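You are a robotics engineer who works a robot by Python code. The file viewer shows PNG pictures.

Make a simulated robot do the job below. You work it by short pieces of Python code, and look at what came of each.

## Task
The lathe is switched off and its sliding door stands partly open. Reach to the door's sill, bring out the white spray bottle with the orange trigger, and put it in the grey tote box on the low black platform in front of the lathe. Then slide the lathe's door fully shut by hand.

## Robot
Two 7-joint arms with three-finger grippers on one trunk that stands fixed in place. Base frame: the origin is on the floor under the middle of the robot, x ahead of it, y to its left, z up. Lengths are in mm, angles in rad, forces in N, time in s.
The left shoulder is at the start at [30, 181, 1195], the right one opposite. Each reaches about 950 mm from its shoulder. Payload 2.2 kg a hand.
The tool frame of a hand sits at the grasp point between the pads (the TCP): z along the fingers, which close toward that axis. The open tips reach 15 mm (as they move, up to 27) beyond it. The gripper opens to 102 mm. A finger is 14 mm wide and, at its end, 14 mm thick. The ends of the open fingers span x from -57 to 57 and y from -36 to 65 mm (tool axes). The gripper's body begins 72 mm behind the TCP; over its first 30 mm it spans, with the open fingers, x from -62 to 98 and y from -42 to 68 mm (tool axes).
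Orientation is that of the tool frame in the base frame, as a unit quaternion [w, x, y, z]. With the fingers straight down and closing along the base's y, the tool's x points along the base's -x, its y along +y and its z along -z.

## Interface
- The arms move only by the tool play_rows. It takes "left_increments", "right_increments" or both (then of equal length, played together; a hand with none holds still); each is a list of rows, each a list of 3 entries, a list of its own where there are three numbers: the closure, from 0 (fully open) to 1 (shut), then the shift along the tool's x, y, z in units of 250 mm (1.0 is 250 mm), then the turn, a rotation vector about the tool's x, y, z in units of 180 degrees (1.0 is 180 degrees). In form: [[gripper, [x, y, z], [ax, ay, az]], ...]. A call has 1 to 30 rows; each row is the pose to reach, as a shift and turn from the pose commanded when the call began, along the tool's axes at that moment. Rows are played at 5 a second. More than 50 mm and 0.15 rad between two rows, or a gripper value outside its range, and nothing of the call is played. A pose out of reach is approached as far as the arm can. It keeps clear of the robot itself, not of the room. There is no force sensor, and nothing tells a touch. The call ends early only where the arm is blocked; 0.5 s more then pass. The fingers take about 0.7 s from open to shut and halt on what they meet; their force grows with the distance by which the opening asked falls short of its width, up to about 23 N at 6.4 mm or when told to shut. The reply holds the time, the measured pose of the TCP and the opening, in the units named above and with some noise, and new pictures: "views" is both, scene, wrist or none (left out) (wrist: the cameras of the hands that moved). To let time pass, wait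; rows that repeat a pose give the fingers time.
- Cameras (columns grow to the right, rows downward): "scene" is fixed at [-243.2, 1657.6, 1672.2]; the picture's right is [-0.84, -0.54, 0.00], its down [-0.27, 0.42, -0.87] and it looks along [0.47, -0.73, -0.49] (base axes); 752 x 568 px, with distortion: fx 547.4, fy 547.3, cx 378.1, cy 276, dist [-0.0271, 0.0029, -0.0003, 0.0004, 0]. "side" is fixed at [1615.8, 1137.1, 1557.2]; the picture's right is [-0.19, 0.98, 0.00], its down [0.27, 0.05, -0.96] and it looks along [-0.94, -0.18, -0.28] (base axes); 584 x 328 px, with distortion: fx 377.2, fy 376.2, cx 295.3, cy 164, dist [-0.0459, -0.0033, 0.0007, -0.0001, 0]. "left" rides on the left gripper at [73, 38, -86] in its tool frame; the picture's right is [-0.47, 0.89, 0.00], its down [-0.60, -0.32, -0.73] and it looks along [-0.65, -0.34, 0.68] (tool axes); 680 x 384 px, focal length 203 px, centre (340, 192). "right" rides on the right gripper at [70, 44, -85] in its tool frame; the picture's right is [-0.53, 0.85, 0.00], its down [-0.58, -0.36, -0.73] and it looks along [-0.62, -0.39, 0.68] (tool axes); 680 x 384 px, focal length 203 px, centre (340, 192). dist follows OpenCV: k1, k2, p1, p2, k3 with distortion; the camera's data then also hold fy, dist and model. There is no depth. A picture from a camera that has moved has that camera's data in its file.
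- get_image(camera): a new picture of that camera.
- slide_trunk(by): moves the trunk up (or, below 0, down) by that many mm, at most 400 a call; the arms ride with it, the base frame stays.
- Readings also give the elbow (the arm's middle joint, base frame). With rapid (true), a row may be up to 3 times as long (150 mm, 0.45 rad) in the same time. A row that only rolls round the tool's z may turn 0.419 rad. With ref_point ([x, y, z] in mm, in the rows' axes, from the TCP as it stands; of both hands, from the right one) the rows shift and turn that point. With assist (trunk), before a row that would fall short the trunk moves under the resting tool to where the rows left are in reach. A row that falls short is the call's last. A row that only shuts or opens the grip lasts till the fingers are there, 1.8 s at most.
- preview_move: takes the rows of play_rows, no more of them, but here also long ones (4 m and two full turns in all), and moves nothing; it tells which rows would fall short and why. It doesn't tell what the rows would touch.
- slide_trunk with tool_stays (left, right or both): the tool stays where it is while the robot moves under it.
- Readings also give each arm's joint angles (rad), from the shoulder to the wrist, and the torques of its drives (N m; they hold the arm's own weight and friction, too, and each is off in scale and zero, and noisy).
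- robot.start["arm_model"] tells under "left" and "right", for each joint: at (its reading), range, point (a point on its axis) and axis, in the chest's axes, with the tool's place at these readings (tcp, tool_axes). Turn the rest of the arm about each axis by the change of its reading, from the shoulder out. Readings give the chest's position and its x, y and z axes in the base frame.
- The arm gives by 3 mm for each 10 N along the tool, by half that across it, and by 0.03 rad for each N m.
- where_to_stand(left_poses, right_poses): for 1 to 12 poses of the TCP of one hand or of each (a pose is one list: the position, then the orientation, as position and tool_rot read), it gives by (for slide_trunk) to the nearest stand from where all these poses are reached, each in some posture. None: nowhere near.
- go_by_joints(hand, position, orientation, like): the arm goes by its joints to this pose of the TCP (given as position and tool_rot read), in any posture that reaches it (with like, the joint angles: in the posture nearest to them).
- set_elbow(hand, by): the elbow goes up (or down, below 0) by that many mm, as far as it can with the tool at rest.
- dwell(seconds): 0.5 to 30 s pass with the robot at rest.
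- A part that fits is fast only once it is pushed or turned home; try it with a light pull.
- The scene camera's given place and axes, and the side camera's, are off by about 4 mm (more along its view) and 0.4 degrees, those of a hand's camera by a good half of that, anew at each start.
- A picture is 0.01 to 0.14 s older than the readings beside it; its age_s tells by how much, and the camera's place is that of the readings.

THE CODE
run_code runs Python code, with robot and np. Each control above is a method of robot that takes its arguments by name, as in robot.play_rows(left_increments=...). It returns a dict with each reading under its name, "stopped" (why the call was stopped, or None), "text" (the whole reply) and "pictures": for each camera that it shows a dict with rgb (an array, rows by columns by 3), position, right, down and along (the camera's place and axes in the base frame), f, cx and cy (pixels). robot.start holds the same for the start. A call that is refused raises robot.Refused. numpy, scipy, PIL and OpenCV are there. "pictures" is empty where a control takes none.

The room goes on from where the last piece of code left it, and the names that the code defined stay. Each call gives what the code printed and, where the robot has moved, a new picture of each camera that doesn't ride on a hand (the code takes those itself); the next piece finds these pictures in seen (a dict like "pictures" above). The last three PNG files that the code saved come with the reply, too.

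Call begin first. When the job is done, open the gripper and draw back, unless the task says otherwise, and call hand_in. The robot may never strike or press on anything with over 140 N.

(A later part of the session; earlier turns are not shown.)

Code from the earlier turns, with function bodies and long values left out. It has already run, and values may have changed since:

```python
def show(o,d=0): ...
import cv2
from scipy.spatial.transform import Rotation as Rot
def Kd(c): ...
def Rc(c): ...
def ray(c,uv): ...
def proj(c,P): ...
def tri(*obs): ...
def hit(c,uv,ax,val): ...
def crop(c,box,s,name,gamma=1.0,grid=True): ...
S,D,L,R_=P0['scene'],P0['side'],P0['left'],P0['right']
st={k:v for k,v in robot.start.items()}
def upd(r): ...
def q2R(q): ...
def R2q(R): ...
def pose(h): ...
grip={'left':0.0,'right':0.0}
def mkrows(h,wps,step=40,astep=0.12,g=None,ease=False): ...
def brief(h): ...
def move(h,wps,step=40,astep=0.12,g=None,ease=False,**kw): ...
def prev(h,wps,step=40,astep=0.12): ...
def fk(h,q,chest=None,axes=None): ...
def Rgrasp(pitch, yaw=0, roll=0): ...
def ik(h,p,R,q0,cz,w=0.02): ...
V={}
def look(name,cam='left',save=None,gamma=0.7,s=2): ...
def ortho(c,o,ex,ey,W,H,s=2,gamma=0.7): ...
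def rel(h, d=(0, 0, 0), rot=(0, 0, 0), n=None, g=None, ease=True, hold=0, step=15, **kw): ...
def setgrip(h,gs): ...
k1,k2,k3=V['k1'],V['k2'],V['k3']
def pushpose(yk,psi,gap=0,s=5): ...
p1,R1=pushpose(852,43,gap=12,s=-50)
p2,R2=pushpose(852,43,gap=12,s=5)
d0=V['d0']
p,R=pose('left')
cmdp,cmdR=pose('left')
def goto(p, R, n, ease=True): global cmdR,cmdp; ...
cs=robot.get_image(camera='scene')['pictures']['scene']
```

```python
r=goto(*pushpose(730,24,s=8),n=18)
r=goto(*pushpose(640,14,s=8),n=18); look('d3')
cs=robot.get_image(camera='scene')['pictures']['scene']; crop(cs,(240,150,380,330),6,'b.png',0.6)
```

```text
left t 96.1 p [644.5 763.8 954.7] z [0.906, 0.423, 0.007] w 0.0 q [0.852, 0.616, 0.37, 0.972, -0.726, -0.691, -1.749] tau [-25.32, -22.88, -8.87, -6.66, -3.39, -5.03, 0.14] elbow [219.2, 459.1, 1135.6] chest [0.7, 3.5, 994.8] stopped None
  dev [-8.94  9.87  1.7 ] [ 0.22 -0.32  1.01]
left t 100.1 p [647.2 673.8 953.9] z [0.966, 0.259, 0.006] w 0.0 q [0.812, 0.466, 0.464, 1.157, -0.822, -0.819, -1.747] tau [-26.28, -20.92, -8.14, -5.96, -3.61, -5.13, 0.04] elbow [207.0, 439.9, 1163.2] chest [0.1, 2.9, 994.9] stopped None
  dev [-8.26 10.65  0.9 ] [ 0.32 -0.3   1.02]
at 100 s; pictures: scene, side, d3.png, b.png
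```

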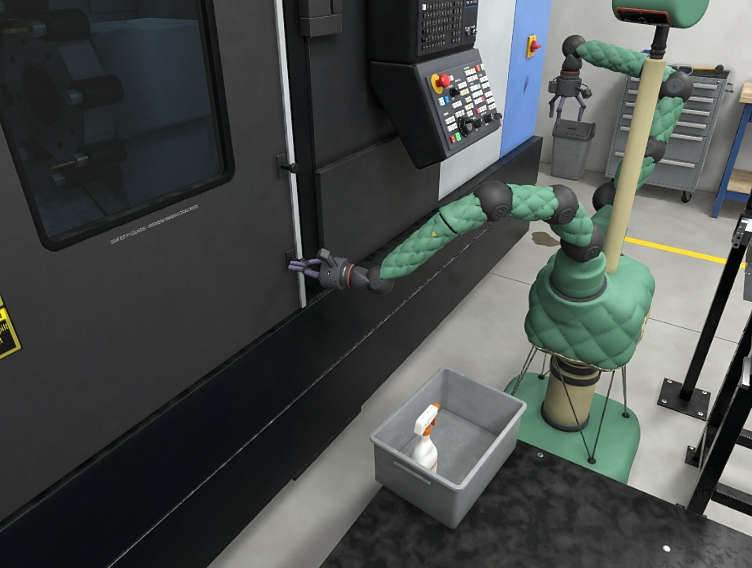

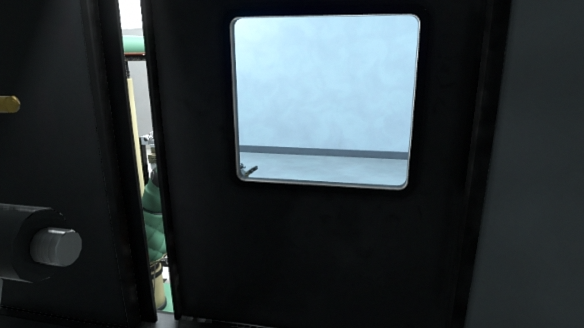

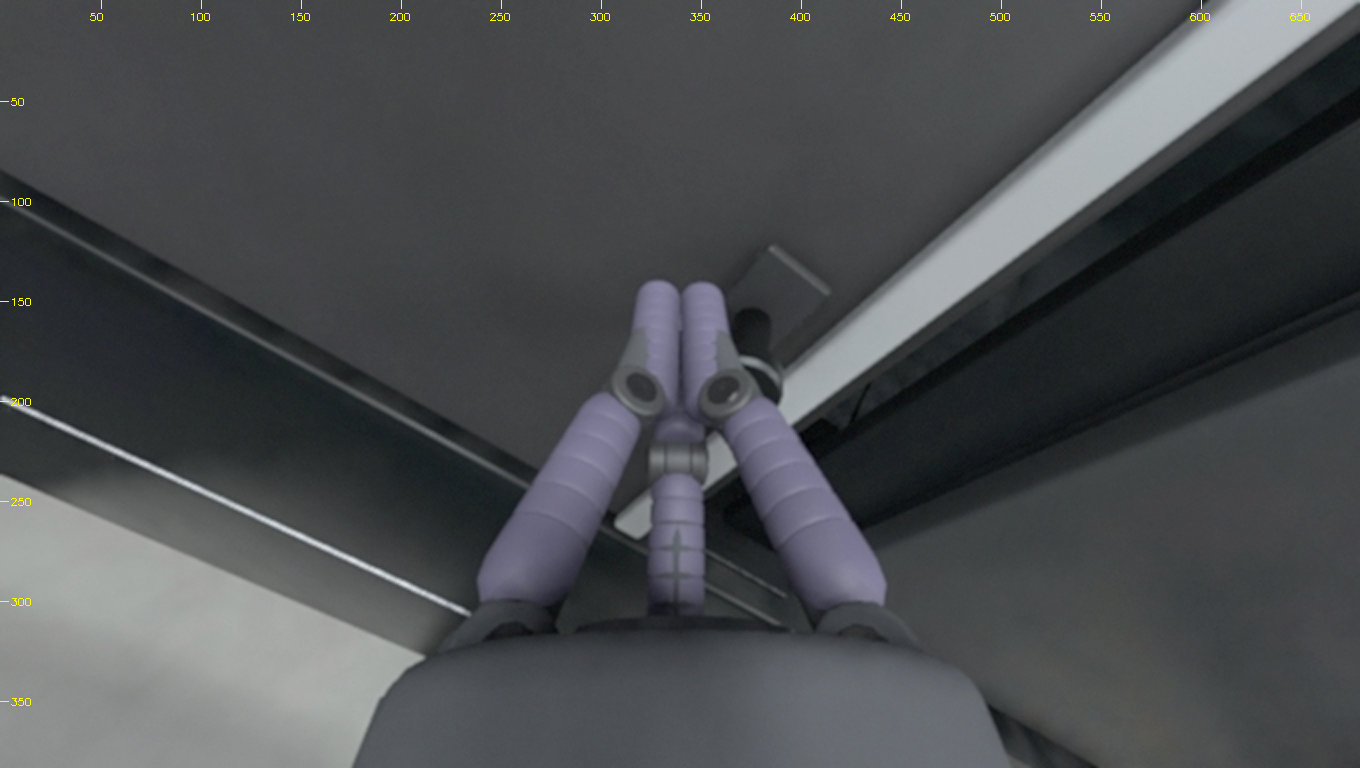

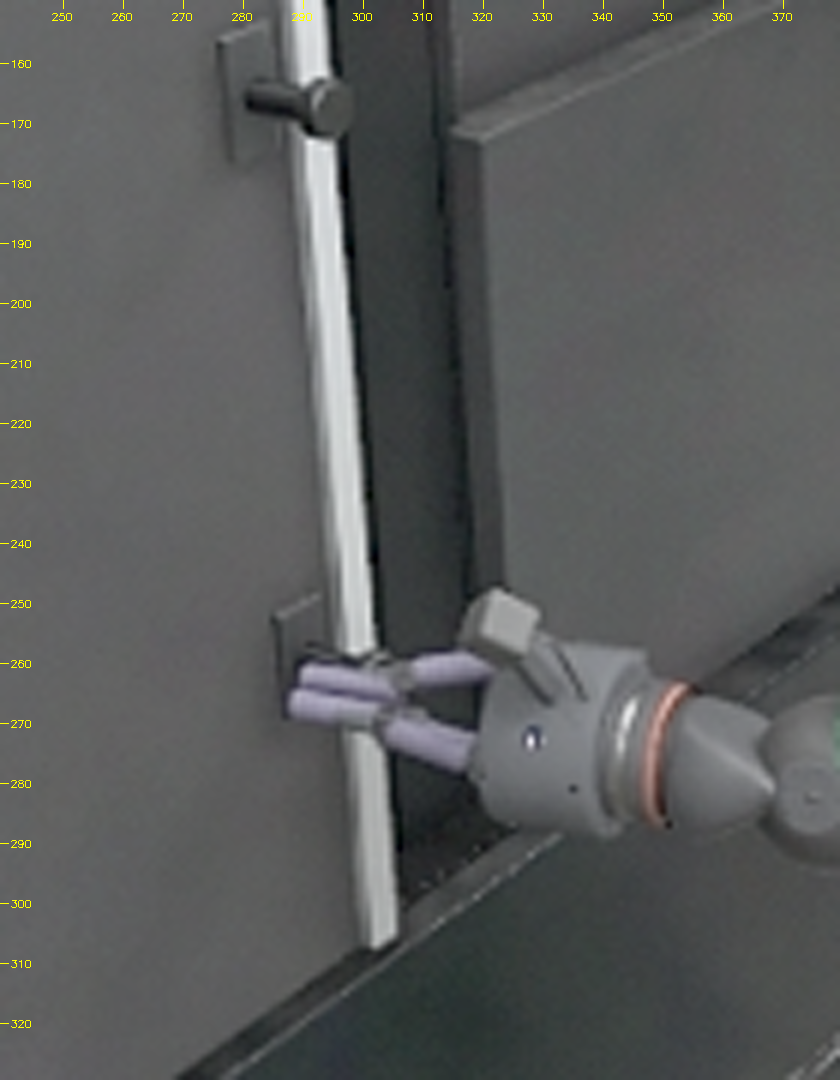

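```python
yk=640
r=goto(*pushpose(600,12,s=8),n=8); yk=600
for i in range(12):
    y0=pose('left')[0][1]
    yk-=10
    r=goto(*pushpose(yk,12,s=8),n=4)
    dev=pose('left')[0][1]-cmdp[1]
    if dev>15 or st['left_joint torques'][0]<-34 or st['stopped']: break
print(yk); look('d4')
cs=robot.get_image(camera='scene')['pictures']['scene']; crop(cs,(240,130,380,310),6,'b.png',0.6)
```

```text
left t 102.1 p [648.3 633.3 954.5] z [0.974, 0.225, 0.005] w 0.0 q [0.775, 0.393, 0.518, 1.239, -0.789, -0.85, -1.806] tau [-24.2, -19.79, -7.54, -5.68, -3.5, -4.12, 0.04] elbow [204.0, 430.4, 1177.8] chest [0.4, 2.5, 994.9] stopped None
  dev [-7.55 10.34  1.5 ] [ 0.36 -0.24  1.  ]
left t 103.4 p [647.3 621.7 955.2] z [0.974, 0.225, 0.005] w 0.0 q [0.761, 0.374, 0.536, 1.26, -0.764, -0.855, -1.833] tau [-22.8, -18.98, -7.32, -5.01, -3.54, -3.74, 0.02] elbow [203.3, 421.6, 1184.9] chest [0.3, 2.8, 994.7] stopped None
  dev [-8.55  8.74  2.2 ] [ 0.36 -0.24  1.  ]
left t 104.7 p [649.1 612.4 955.4] z [0.975, 0.22, 0.005] w 0.0 q [0.749, 0.358, 0.55, 1.278, -0.742, -0.862, -1.857] tau [-22.7, -17.0, -7.51, -5.13, -3.85, -3.14, 0.03] elbow [202.8, 421.9, 1184.6] chest [0.2, 2.8, 994.7] stopped None
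  dev [-6.75  9.44  2.4 ] [ 0.29 -0.23  0.71]
left t 106.1 p [648.8 602.  955.2] z [0.975, 0.221, 0.004] w 0.0 q [0.735, 0.34, 0.564, 1.295, -0.719, -0.864, -1.88] tau [-22.08, -18.34, -7.8, -5.52, -3.62, -3.45, 0.07] elbow [203.2, 418.2, 1187.9] chest [0.3, 2.7, 994.7] stopped None
  dev [-7.05  9.04  2.2 ] [ 0.36 -0.18  0.78]
left t 107.4 p [650.3 589.4 956.7] z [0.975, 0.223, 0.005] w 0.0 q [0.721, 0.323, 0.579, 1.314, -0.695, -0.871, -1.906] tau [-22.11, -17.98, -7.15, -5.04, -3.63, -3.32, 0.01] elbow [202.4, 413.3, 1188.5] chest [0.3, 2.6, 994.7] stopped None
  dev [-5.55  6.44  3.7 ] [ 0.25 -0.22  0.9 ]
left t 108.7 p [649.9 582.  954.1] z [0.975, 0.221, 0.009] w 0.0 q [0.709, 0.307, 0.595, 1.332, -0.67, -0.88, -1.93] tau [-21.77, -17.49, -7.04, -4.94, -3.96, -2.73, 0.04] elbow [202.1, 412.4, 1194.5] chest [0.2, 2.6, 994.7] stopped None
  dev [-5.95  9.04  1.1 ] [ 0.21 -0.49  0.76]
left t 109.9 p [649.8 573.4 955.6] z [0.975, 0.222, 0.005] w 0.0 q [0.695, 0.291, 0.607, 1.349, -0.648, -0.883, -1.953] tau [-22.99, -17.64, -6.95, -4.21, -4.1, -3.08, 0.02] elbow [198.8, 409.4, 1195.7] chest [0.2, 3.0, 994.7] stopped None
  dev [-6.05 10.44  2.6 ] [ 0.18 -0.27  0.82]
left t 111.0 p [649.8 573.3 955.6] z [0.973, 0.232, 0.006] w 0.0 q [0.686, 0.279, 0.616, 1.358, -0.623, -0.883, -1.972] tau [-34.12, -16.06, -4.68, 0.91, -7.59, -4.67, 0.0] elbow [201.3, 408.2, 1197.1] chest [1.2, 5.1, 994.1] stopped None
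  dev [-6.05 20.34  2.6 ] [ 0.19 -0.3   1.4 ]
530
at 111 s; pictures: scene, side, d4.png, b.png
```

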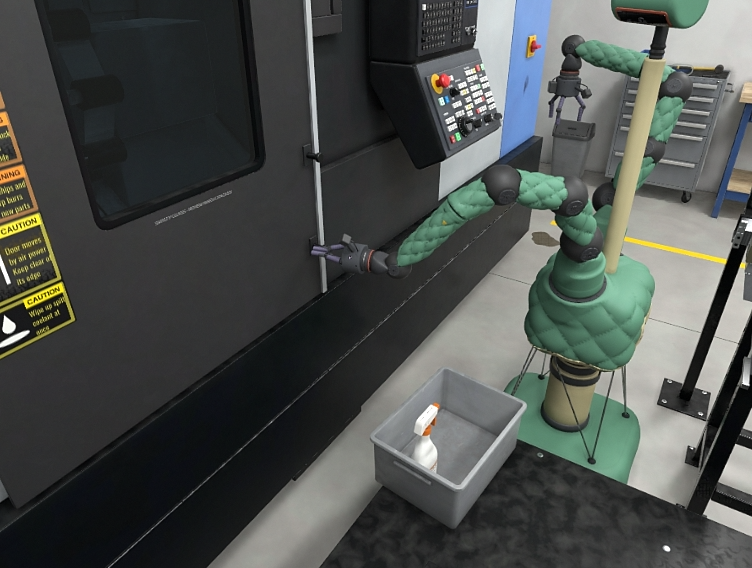

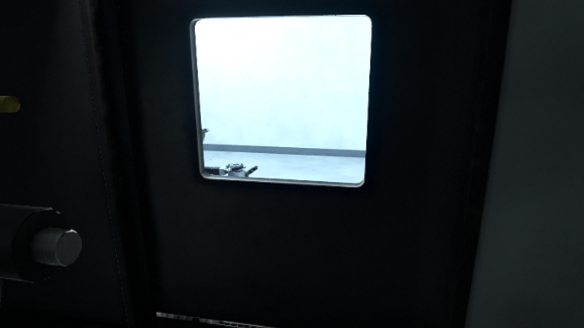

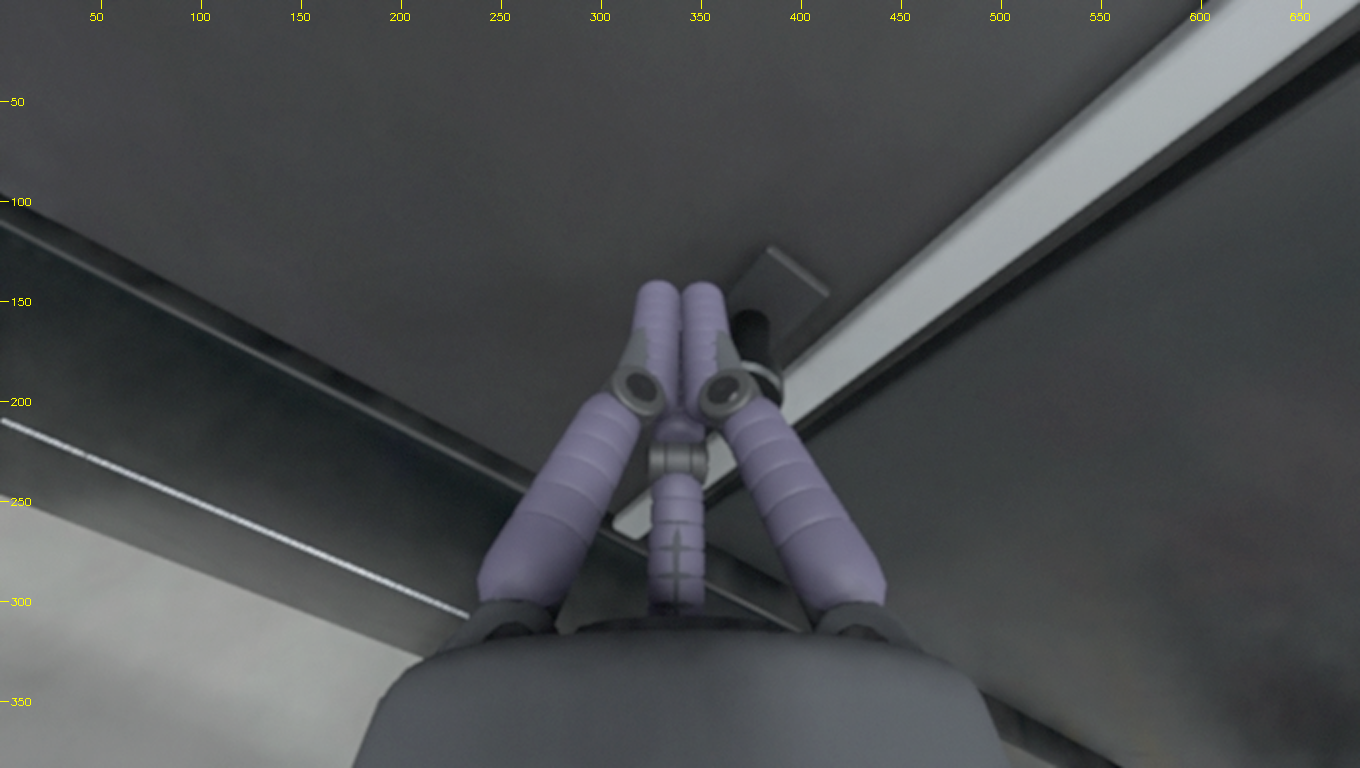

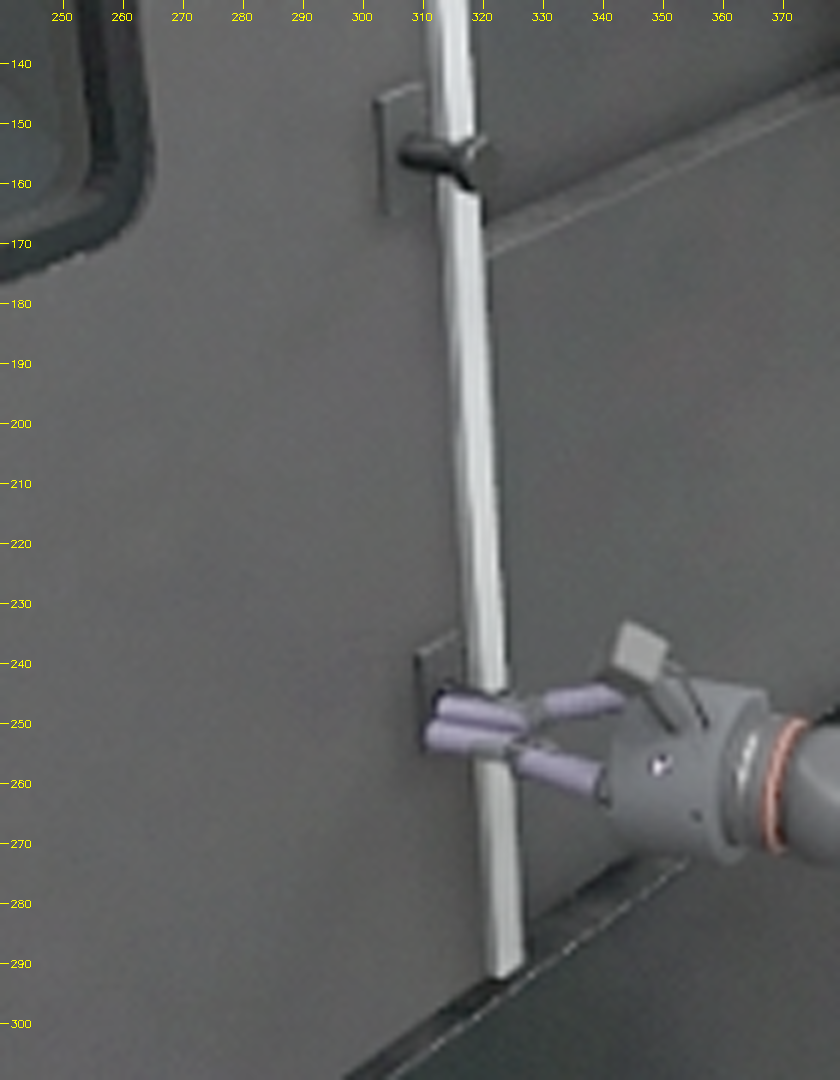

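```python
Sd=robot.get_image(camera='scene')['pictures']['scene']; Dd=robot.get_image(camera='side')['pictures']['side']
r=goto(*pushpose(548,12,s=6),n=5)
r=goto(*pushpose(566,12,s=4),n=4)
r=goto(*pushpose(566,12,s=-70),n=8)
r=goto(np.array([570,430,960.]),Rgrasp(5,35,0),n=18); look('e1',gamma=0.55)
cs=robot.get_image(camera='scene')['pictures']['scene']; crop(cs,(240,130,380,310),6,'b.png',0.6)
cd=robot.get_image(camera='side')['pictures']['side']; crop(cd,(0,0,584,328),2,'c.png',0.4)
```

```text
left t 112.6 p [651.4 573.6 955.1] z [0.977, 0.214, 0.007] w 0.0 q [0.702, 0.3, 0.602, 1.339, -0.665, -0.881, -1.936] tau [-10.14, -18.32, -8.52, -7.24, -1.19, -1.3, -0.01] elbow [204.0, 409.3, 1195.6] chest [-0.2, 2.1, 994.1] stopped None
  dev [-2.49  3.06  2.1 ] [ 0.34 -0.31  0.38]
left t 113.9 p [652.4 587.6 950. ] z [0.977, 0.215, 0.001] w 0.0 q [0.721, 0.328, 0.586, 1.309, -0.698, -0.874, -1.904] tau [-4.97, -24.1, -11.35, -11.07, 0.17, -2.53, 0.11] elbow [204.0, 415.9, 1189.0] chest [1.9, 0.5, 994.8] stopped None
  dev [ 0.46 -0.52 -3.  ] [ 0.27 -0.03  0.41]
left t 115.9 p [580.8 571.8 951.9] z [0.977, 0.215, 0.001] w 0.0 q [0.798, 0.175, 0.613, 1.552, -0.726, -0.998, -1.943] tau [-4.63, -21.85, -10.42, -9.03, 0.12, -2.48, 0.01] elbow [164.0, 407.6, 1220.0] chest [2.3, 1.7, 994.5] stopped None
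  dev [ 1.25 -0.94 -1.1 ] [ 0.27 -0.03  0.41]
left t 120.4 p [571.1 428.9 958.3] z [0.815, 0.573, -0.082] w 0.0 q [0.314, 0.0, 0.761, 1.82, 0.318, -1.157, -1.506] tau [-4.07, -15.44, -9.53, -8.04, -0.84, -2.05, 0.04] elbow [179.2, 329.2, 1256.4] chest [2.2, 0.5, 994.5] stopped None
  dev [ 1.1 -1.1 -1.7] [ 0.37 -0.09  0.11]
at 120 s; pictures: scene, side, e1.png, b.png, c.png
```

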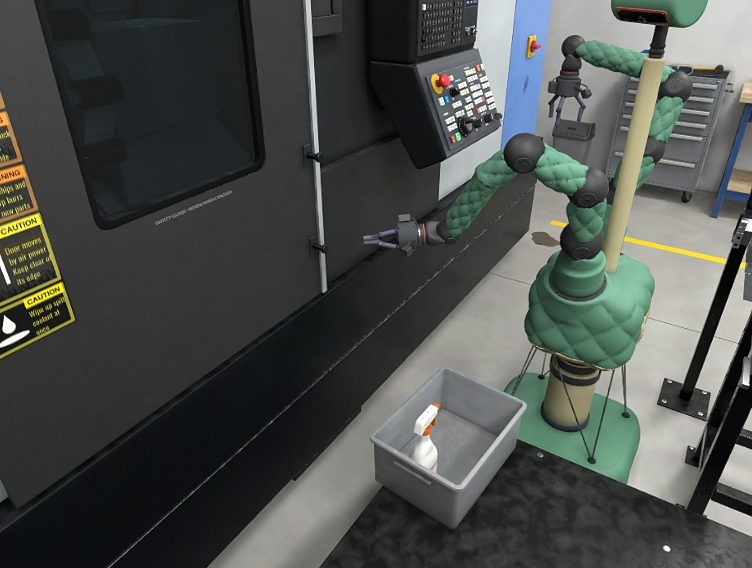

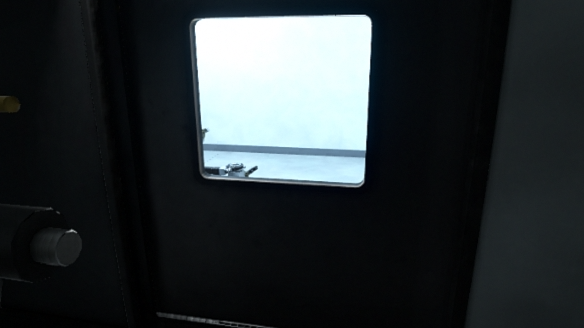

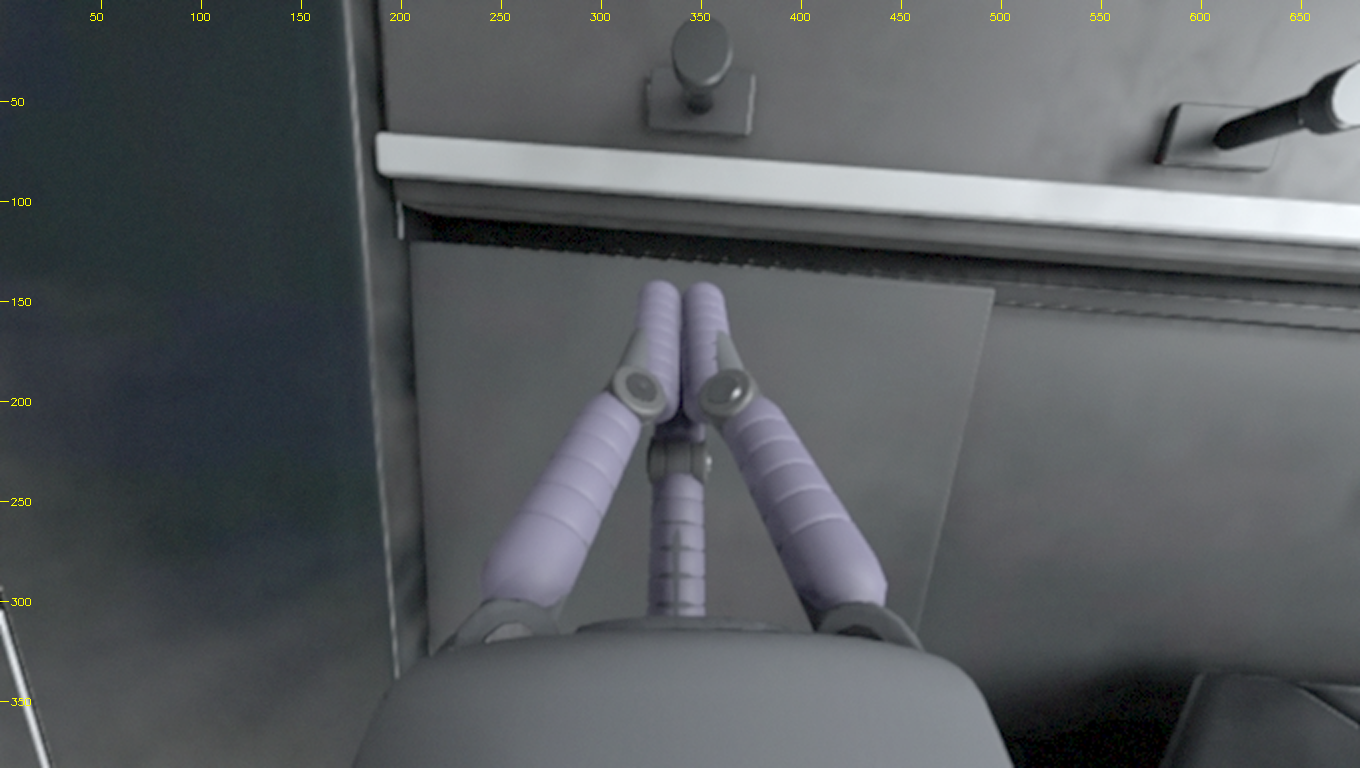

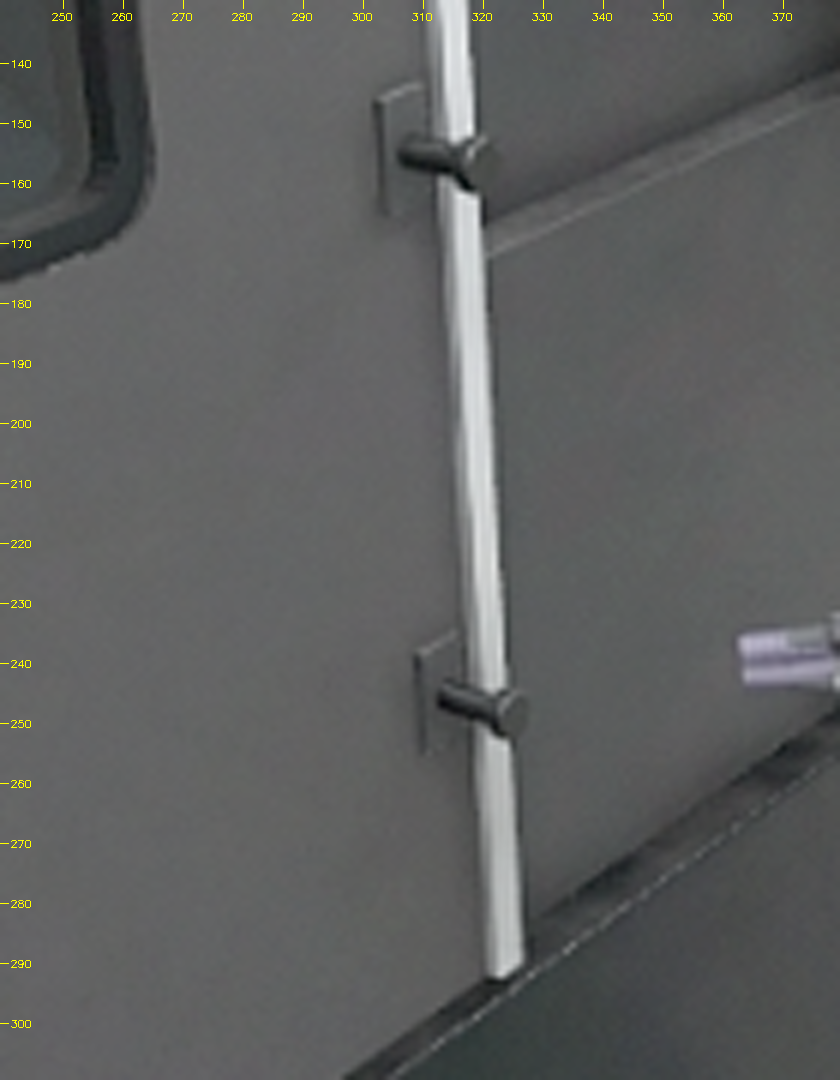

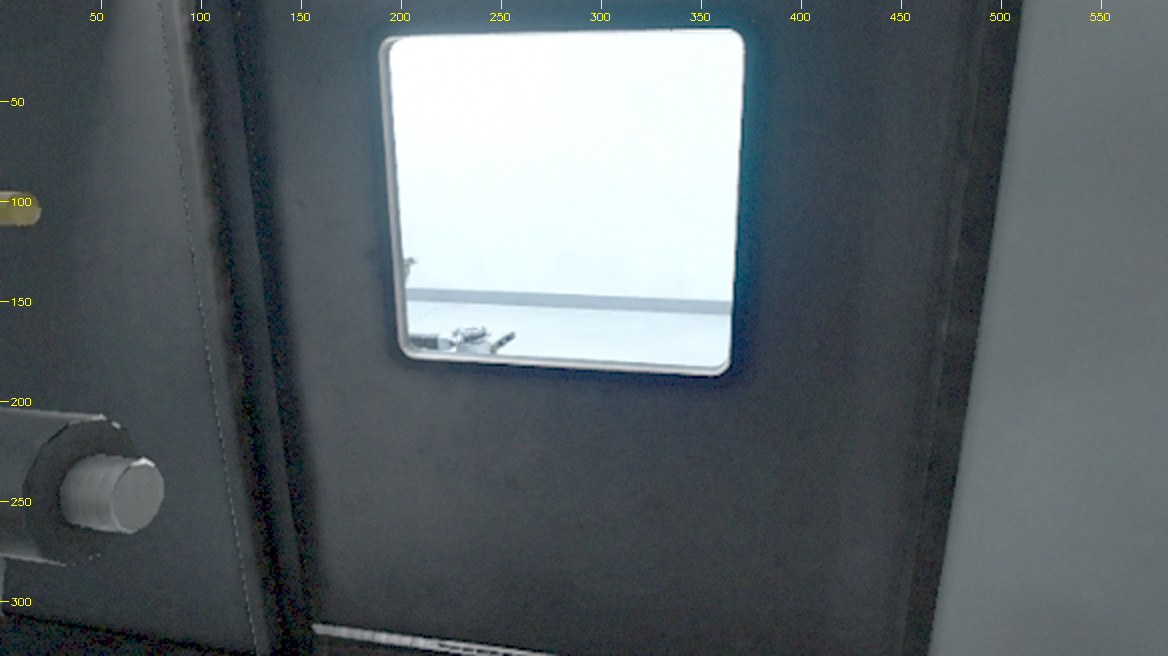

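```python
e1=V['e1']
print('strip edge',hit(e1,(300,91),0,692),'knob',hit(e1,(350.5,24),0,648),'door edge rear',hit(e1,(300,113),0,735),'panel',hit(e1,(300,127),0,720))
print('trailing edge',[hit(cs,uv,0,702) for uv in [(14,507),(2,480)]])
for x in (742,752,765): print(x,'opening edges',hit(cd,(508,5),0,x),hit(cd,(466,320),0,x),hit(D,(124,5),0,x),hit(D,(156,320),0,x))
crop(cs,(0,400,140,568),6,'a.png',0.5)
crop(e1,(160,40,360,160),6,'b.png',0.4)
```

```text
strip edge [692.   506.99 902.33] knob [648.   550.31 953.86] door edge rear [735.   490.78 892.55] panel [720.   471.72 896.8 ]
trailing edge [array([ 702.  , 1463.72,  786.64]), array([ 702.  , 1461.35,  859.46])]
742 opening edges [ 742.   1411.46 1660.18] [ 742.   1420.19  902.8 ] [ 742.    549.45 1678.28] [742.   532.42 770.73]
752 opening edges [ 752.   1408.32 1659.  ] [ 752.   1416.95  910.29] [ 752.    556.18 1676.9 ] [752.   539.34 779.73]
765 opening edges [ 765.   1404.24 1657.47] [ 765.   1412.73  920.02] [ 765.    564.92 1675.1 ] [765.   548.34 791.43]
at 120 s; pictures: a.png, b.png
```

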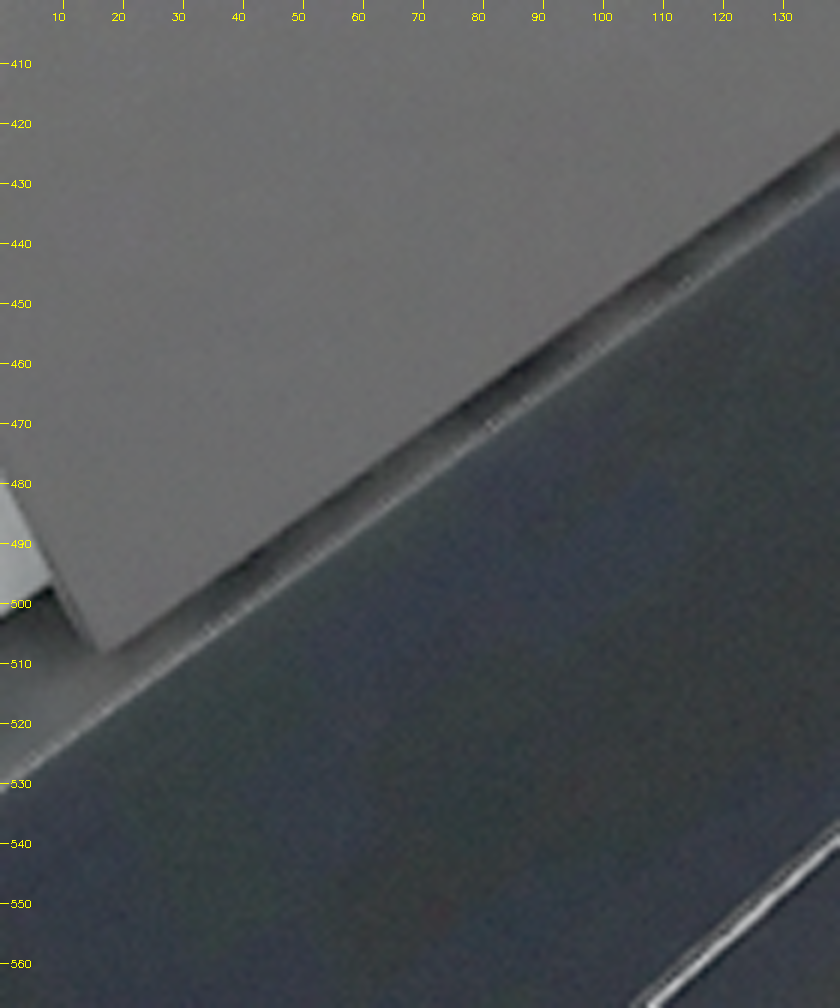

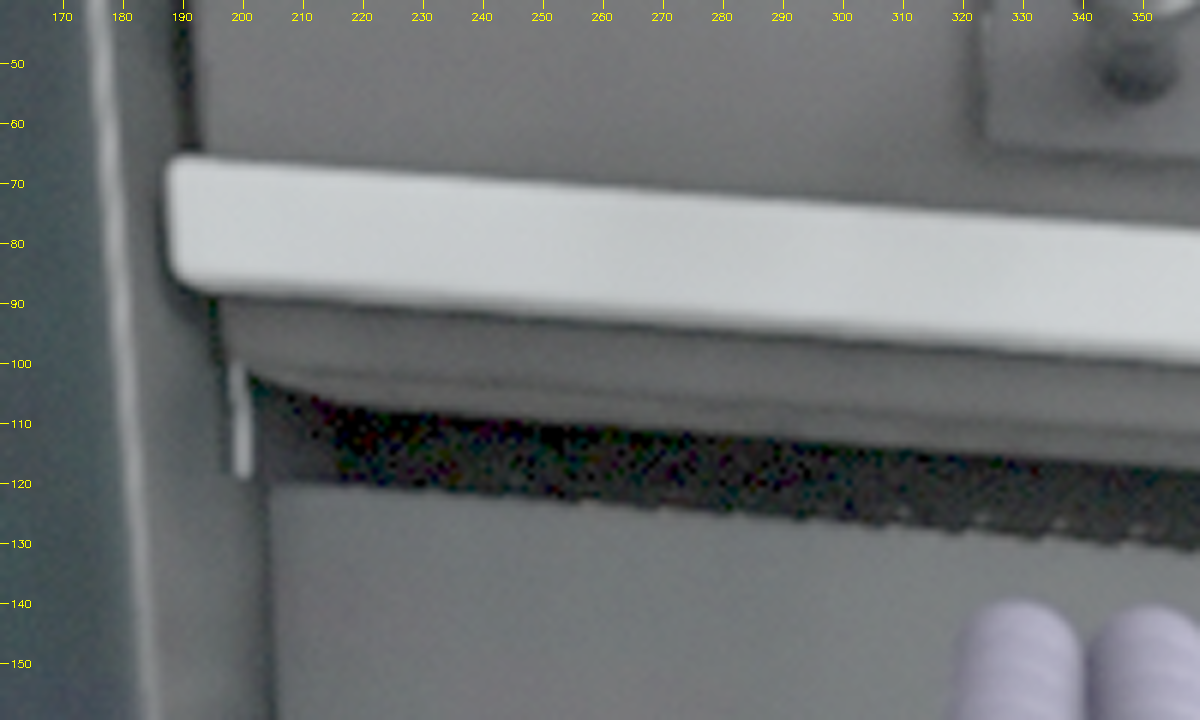

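```python
r=goto(np.array([400,560,960.]),Rgrasp(20,45,0),n=14)
setgrip('left',[0.0,0.0])
r=upd(robot.dwell(seconds=3))
cs=robot.get_image(camera='scene')['pictures']['scene']; cd=robot.get_image(camera='side')['pictures']['side']
def shift(a,b,box):
    x0,y0,x1,y1=box
    A=cv2.cvtColor(a['rgb'][y0:y1,x0:x1],cv2.COLOR_RGB2GRAY).astype(np.float32);B=cv2.cvtColor(b['rgb'][y0:y1,x0:x1],cv2.COLOR_RGB2GRAY).astype(np.float32)
    W=np.eye(2,3,dtype=np.float32); cc,W=cv2.findTransformECC(A,B,W,cv2.MOTION_TRANSLATION); return round(cc,3),W[:,2]
print('door vs pressed (px)',shift(Sd,cs,(0,180,90,360)),shift(Dd,cd,(180,5,390,200)))
print('tote vs start (px)',shift(S,cs,(440,470,500,535)),shift(S,cs,(362,420,400,490)))
crop(cs,(350,350,550,540),4,'a.png',0.8); look('f')
```

```text
left t 123.6 p [401.4 559.1 958.4] z [0.664, 0.668, -0.337] w 0.0 q [0.733, -0.326, 0.634, 2.091, 0.159, -0.747, -1.405] tau [-1.76, -12.99, -8.96, -8.58, -0.38, -2.02, -0.01] elbow [55.4, 319.5, 1314.4] chest [0.4, 0.3, 994.6] stopped None
  dev [ 1.4 -0.9 -1.6] [ 0.34 -0.06  0.11]
left t 125.4 p [401.5 559.1 959.8] z [0.662, 0.667, -0.342] w 100.1 q [0.731, -0.328, 0.628, 2.091, 0.168, -0.738, -1.412] tau [-2.83, -12.59, -8.92, -8.94, -0.42, -2.21, 0.03] elbow [54.8, 318.1, 1310.6] chest [0.5, 0.3, 994.6] stopped None
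door vs pressed (px) (1.0, array([ 0., -0.], dtype=float32)) (1.0, array([-0., -0.], dtype=float32))
tote vs start (px) (0.999, array([0.06, 0.03], dtype=float32)) (0.98, array([0.28, 0.21], dtype=float32))
at 128 s; pictures: scene, side, a.png, f.png
```

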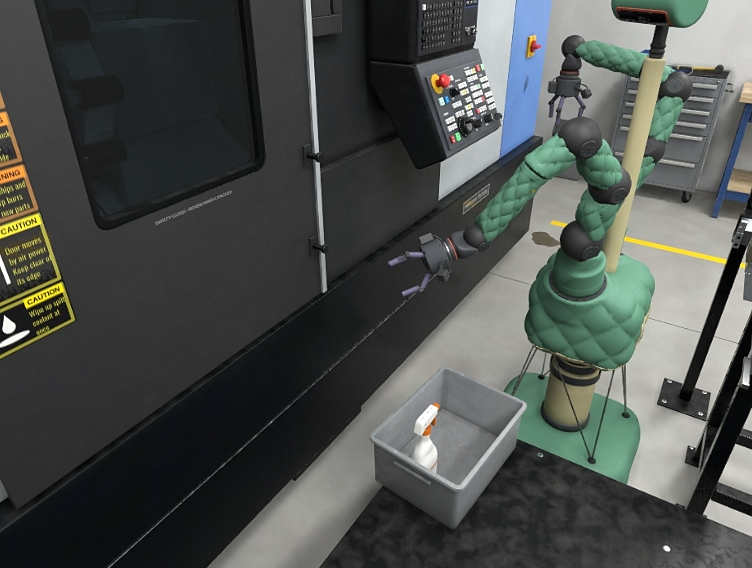

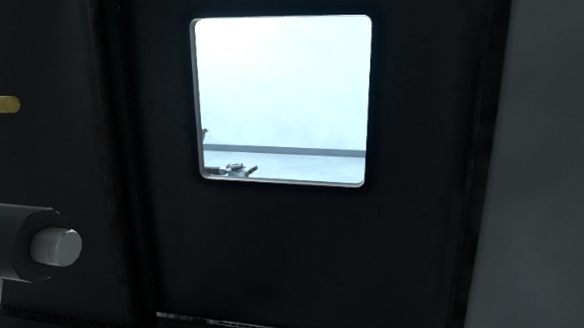

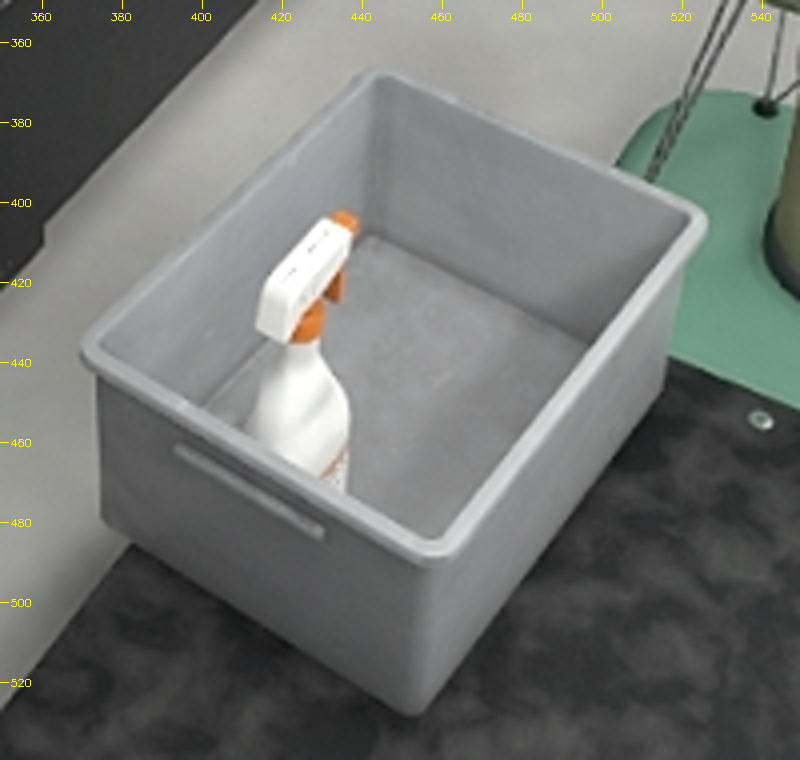

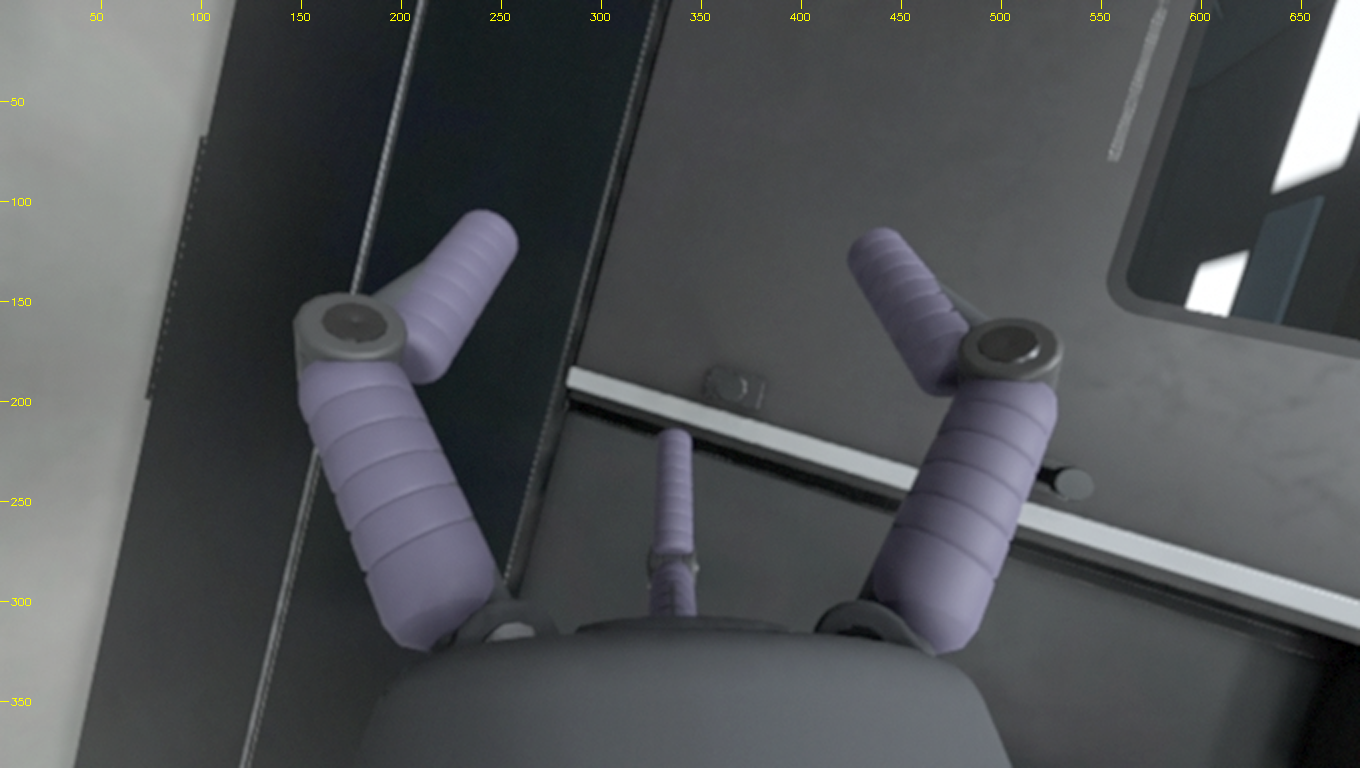

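Request:
hand_in()

```text
Handed in.
```

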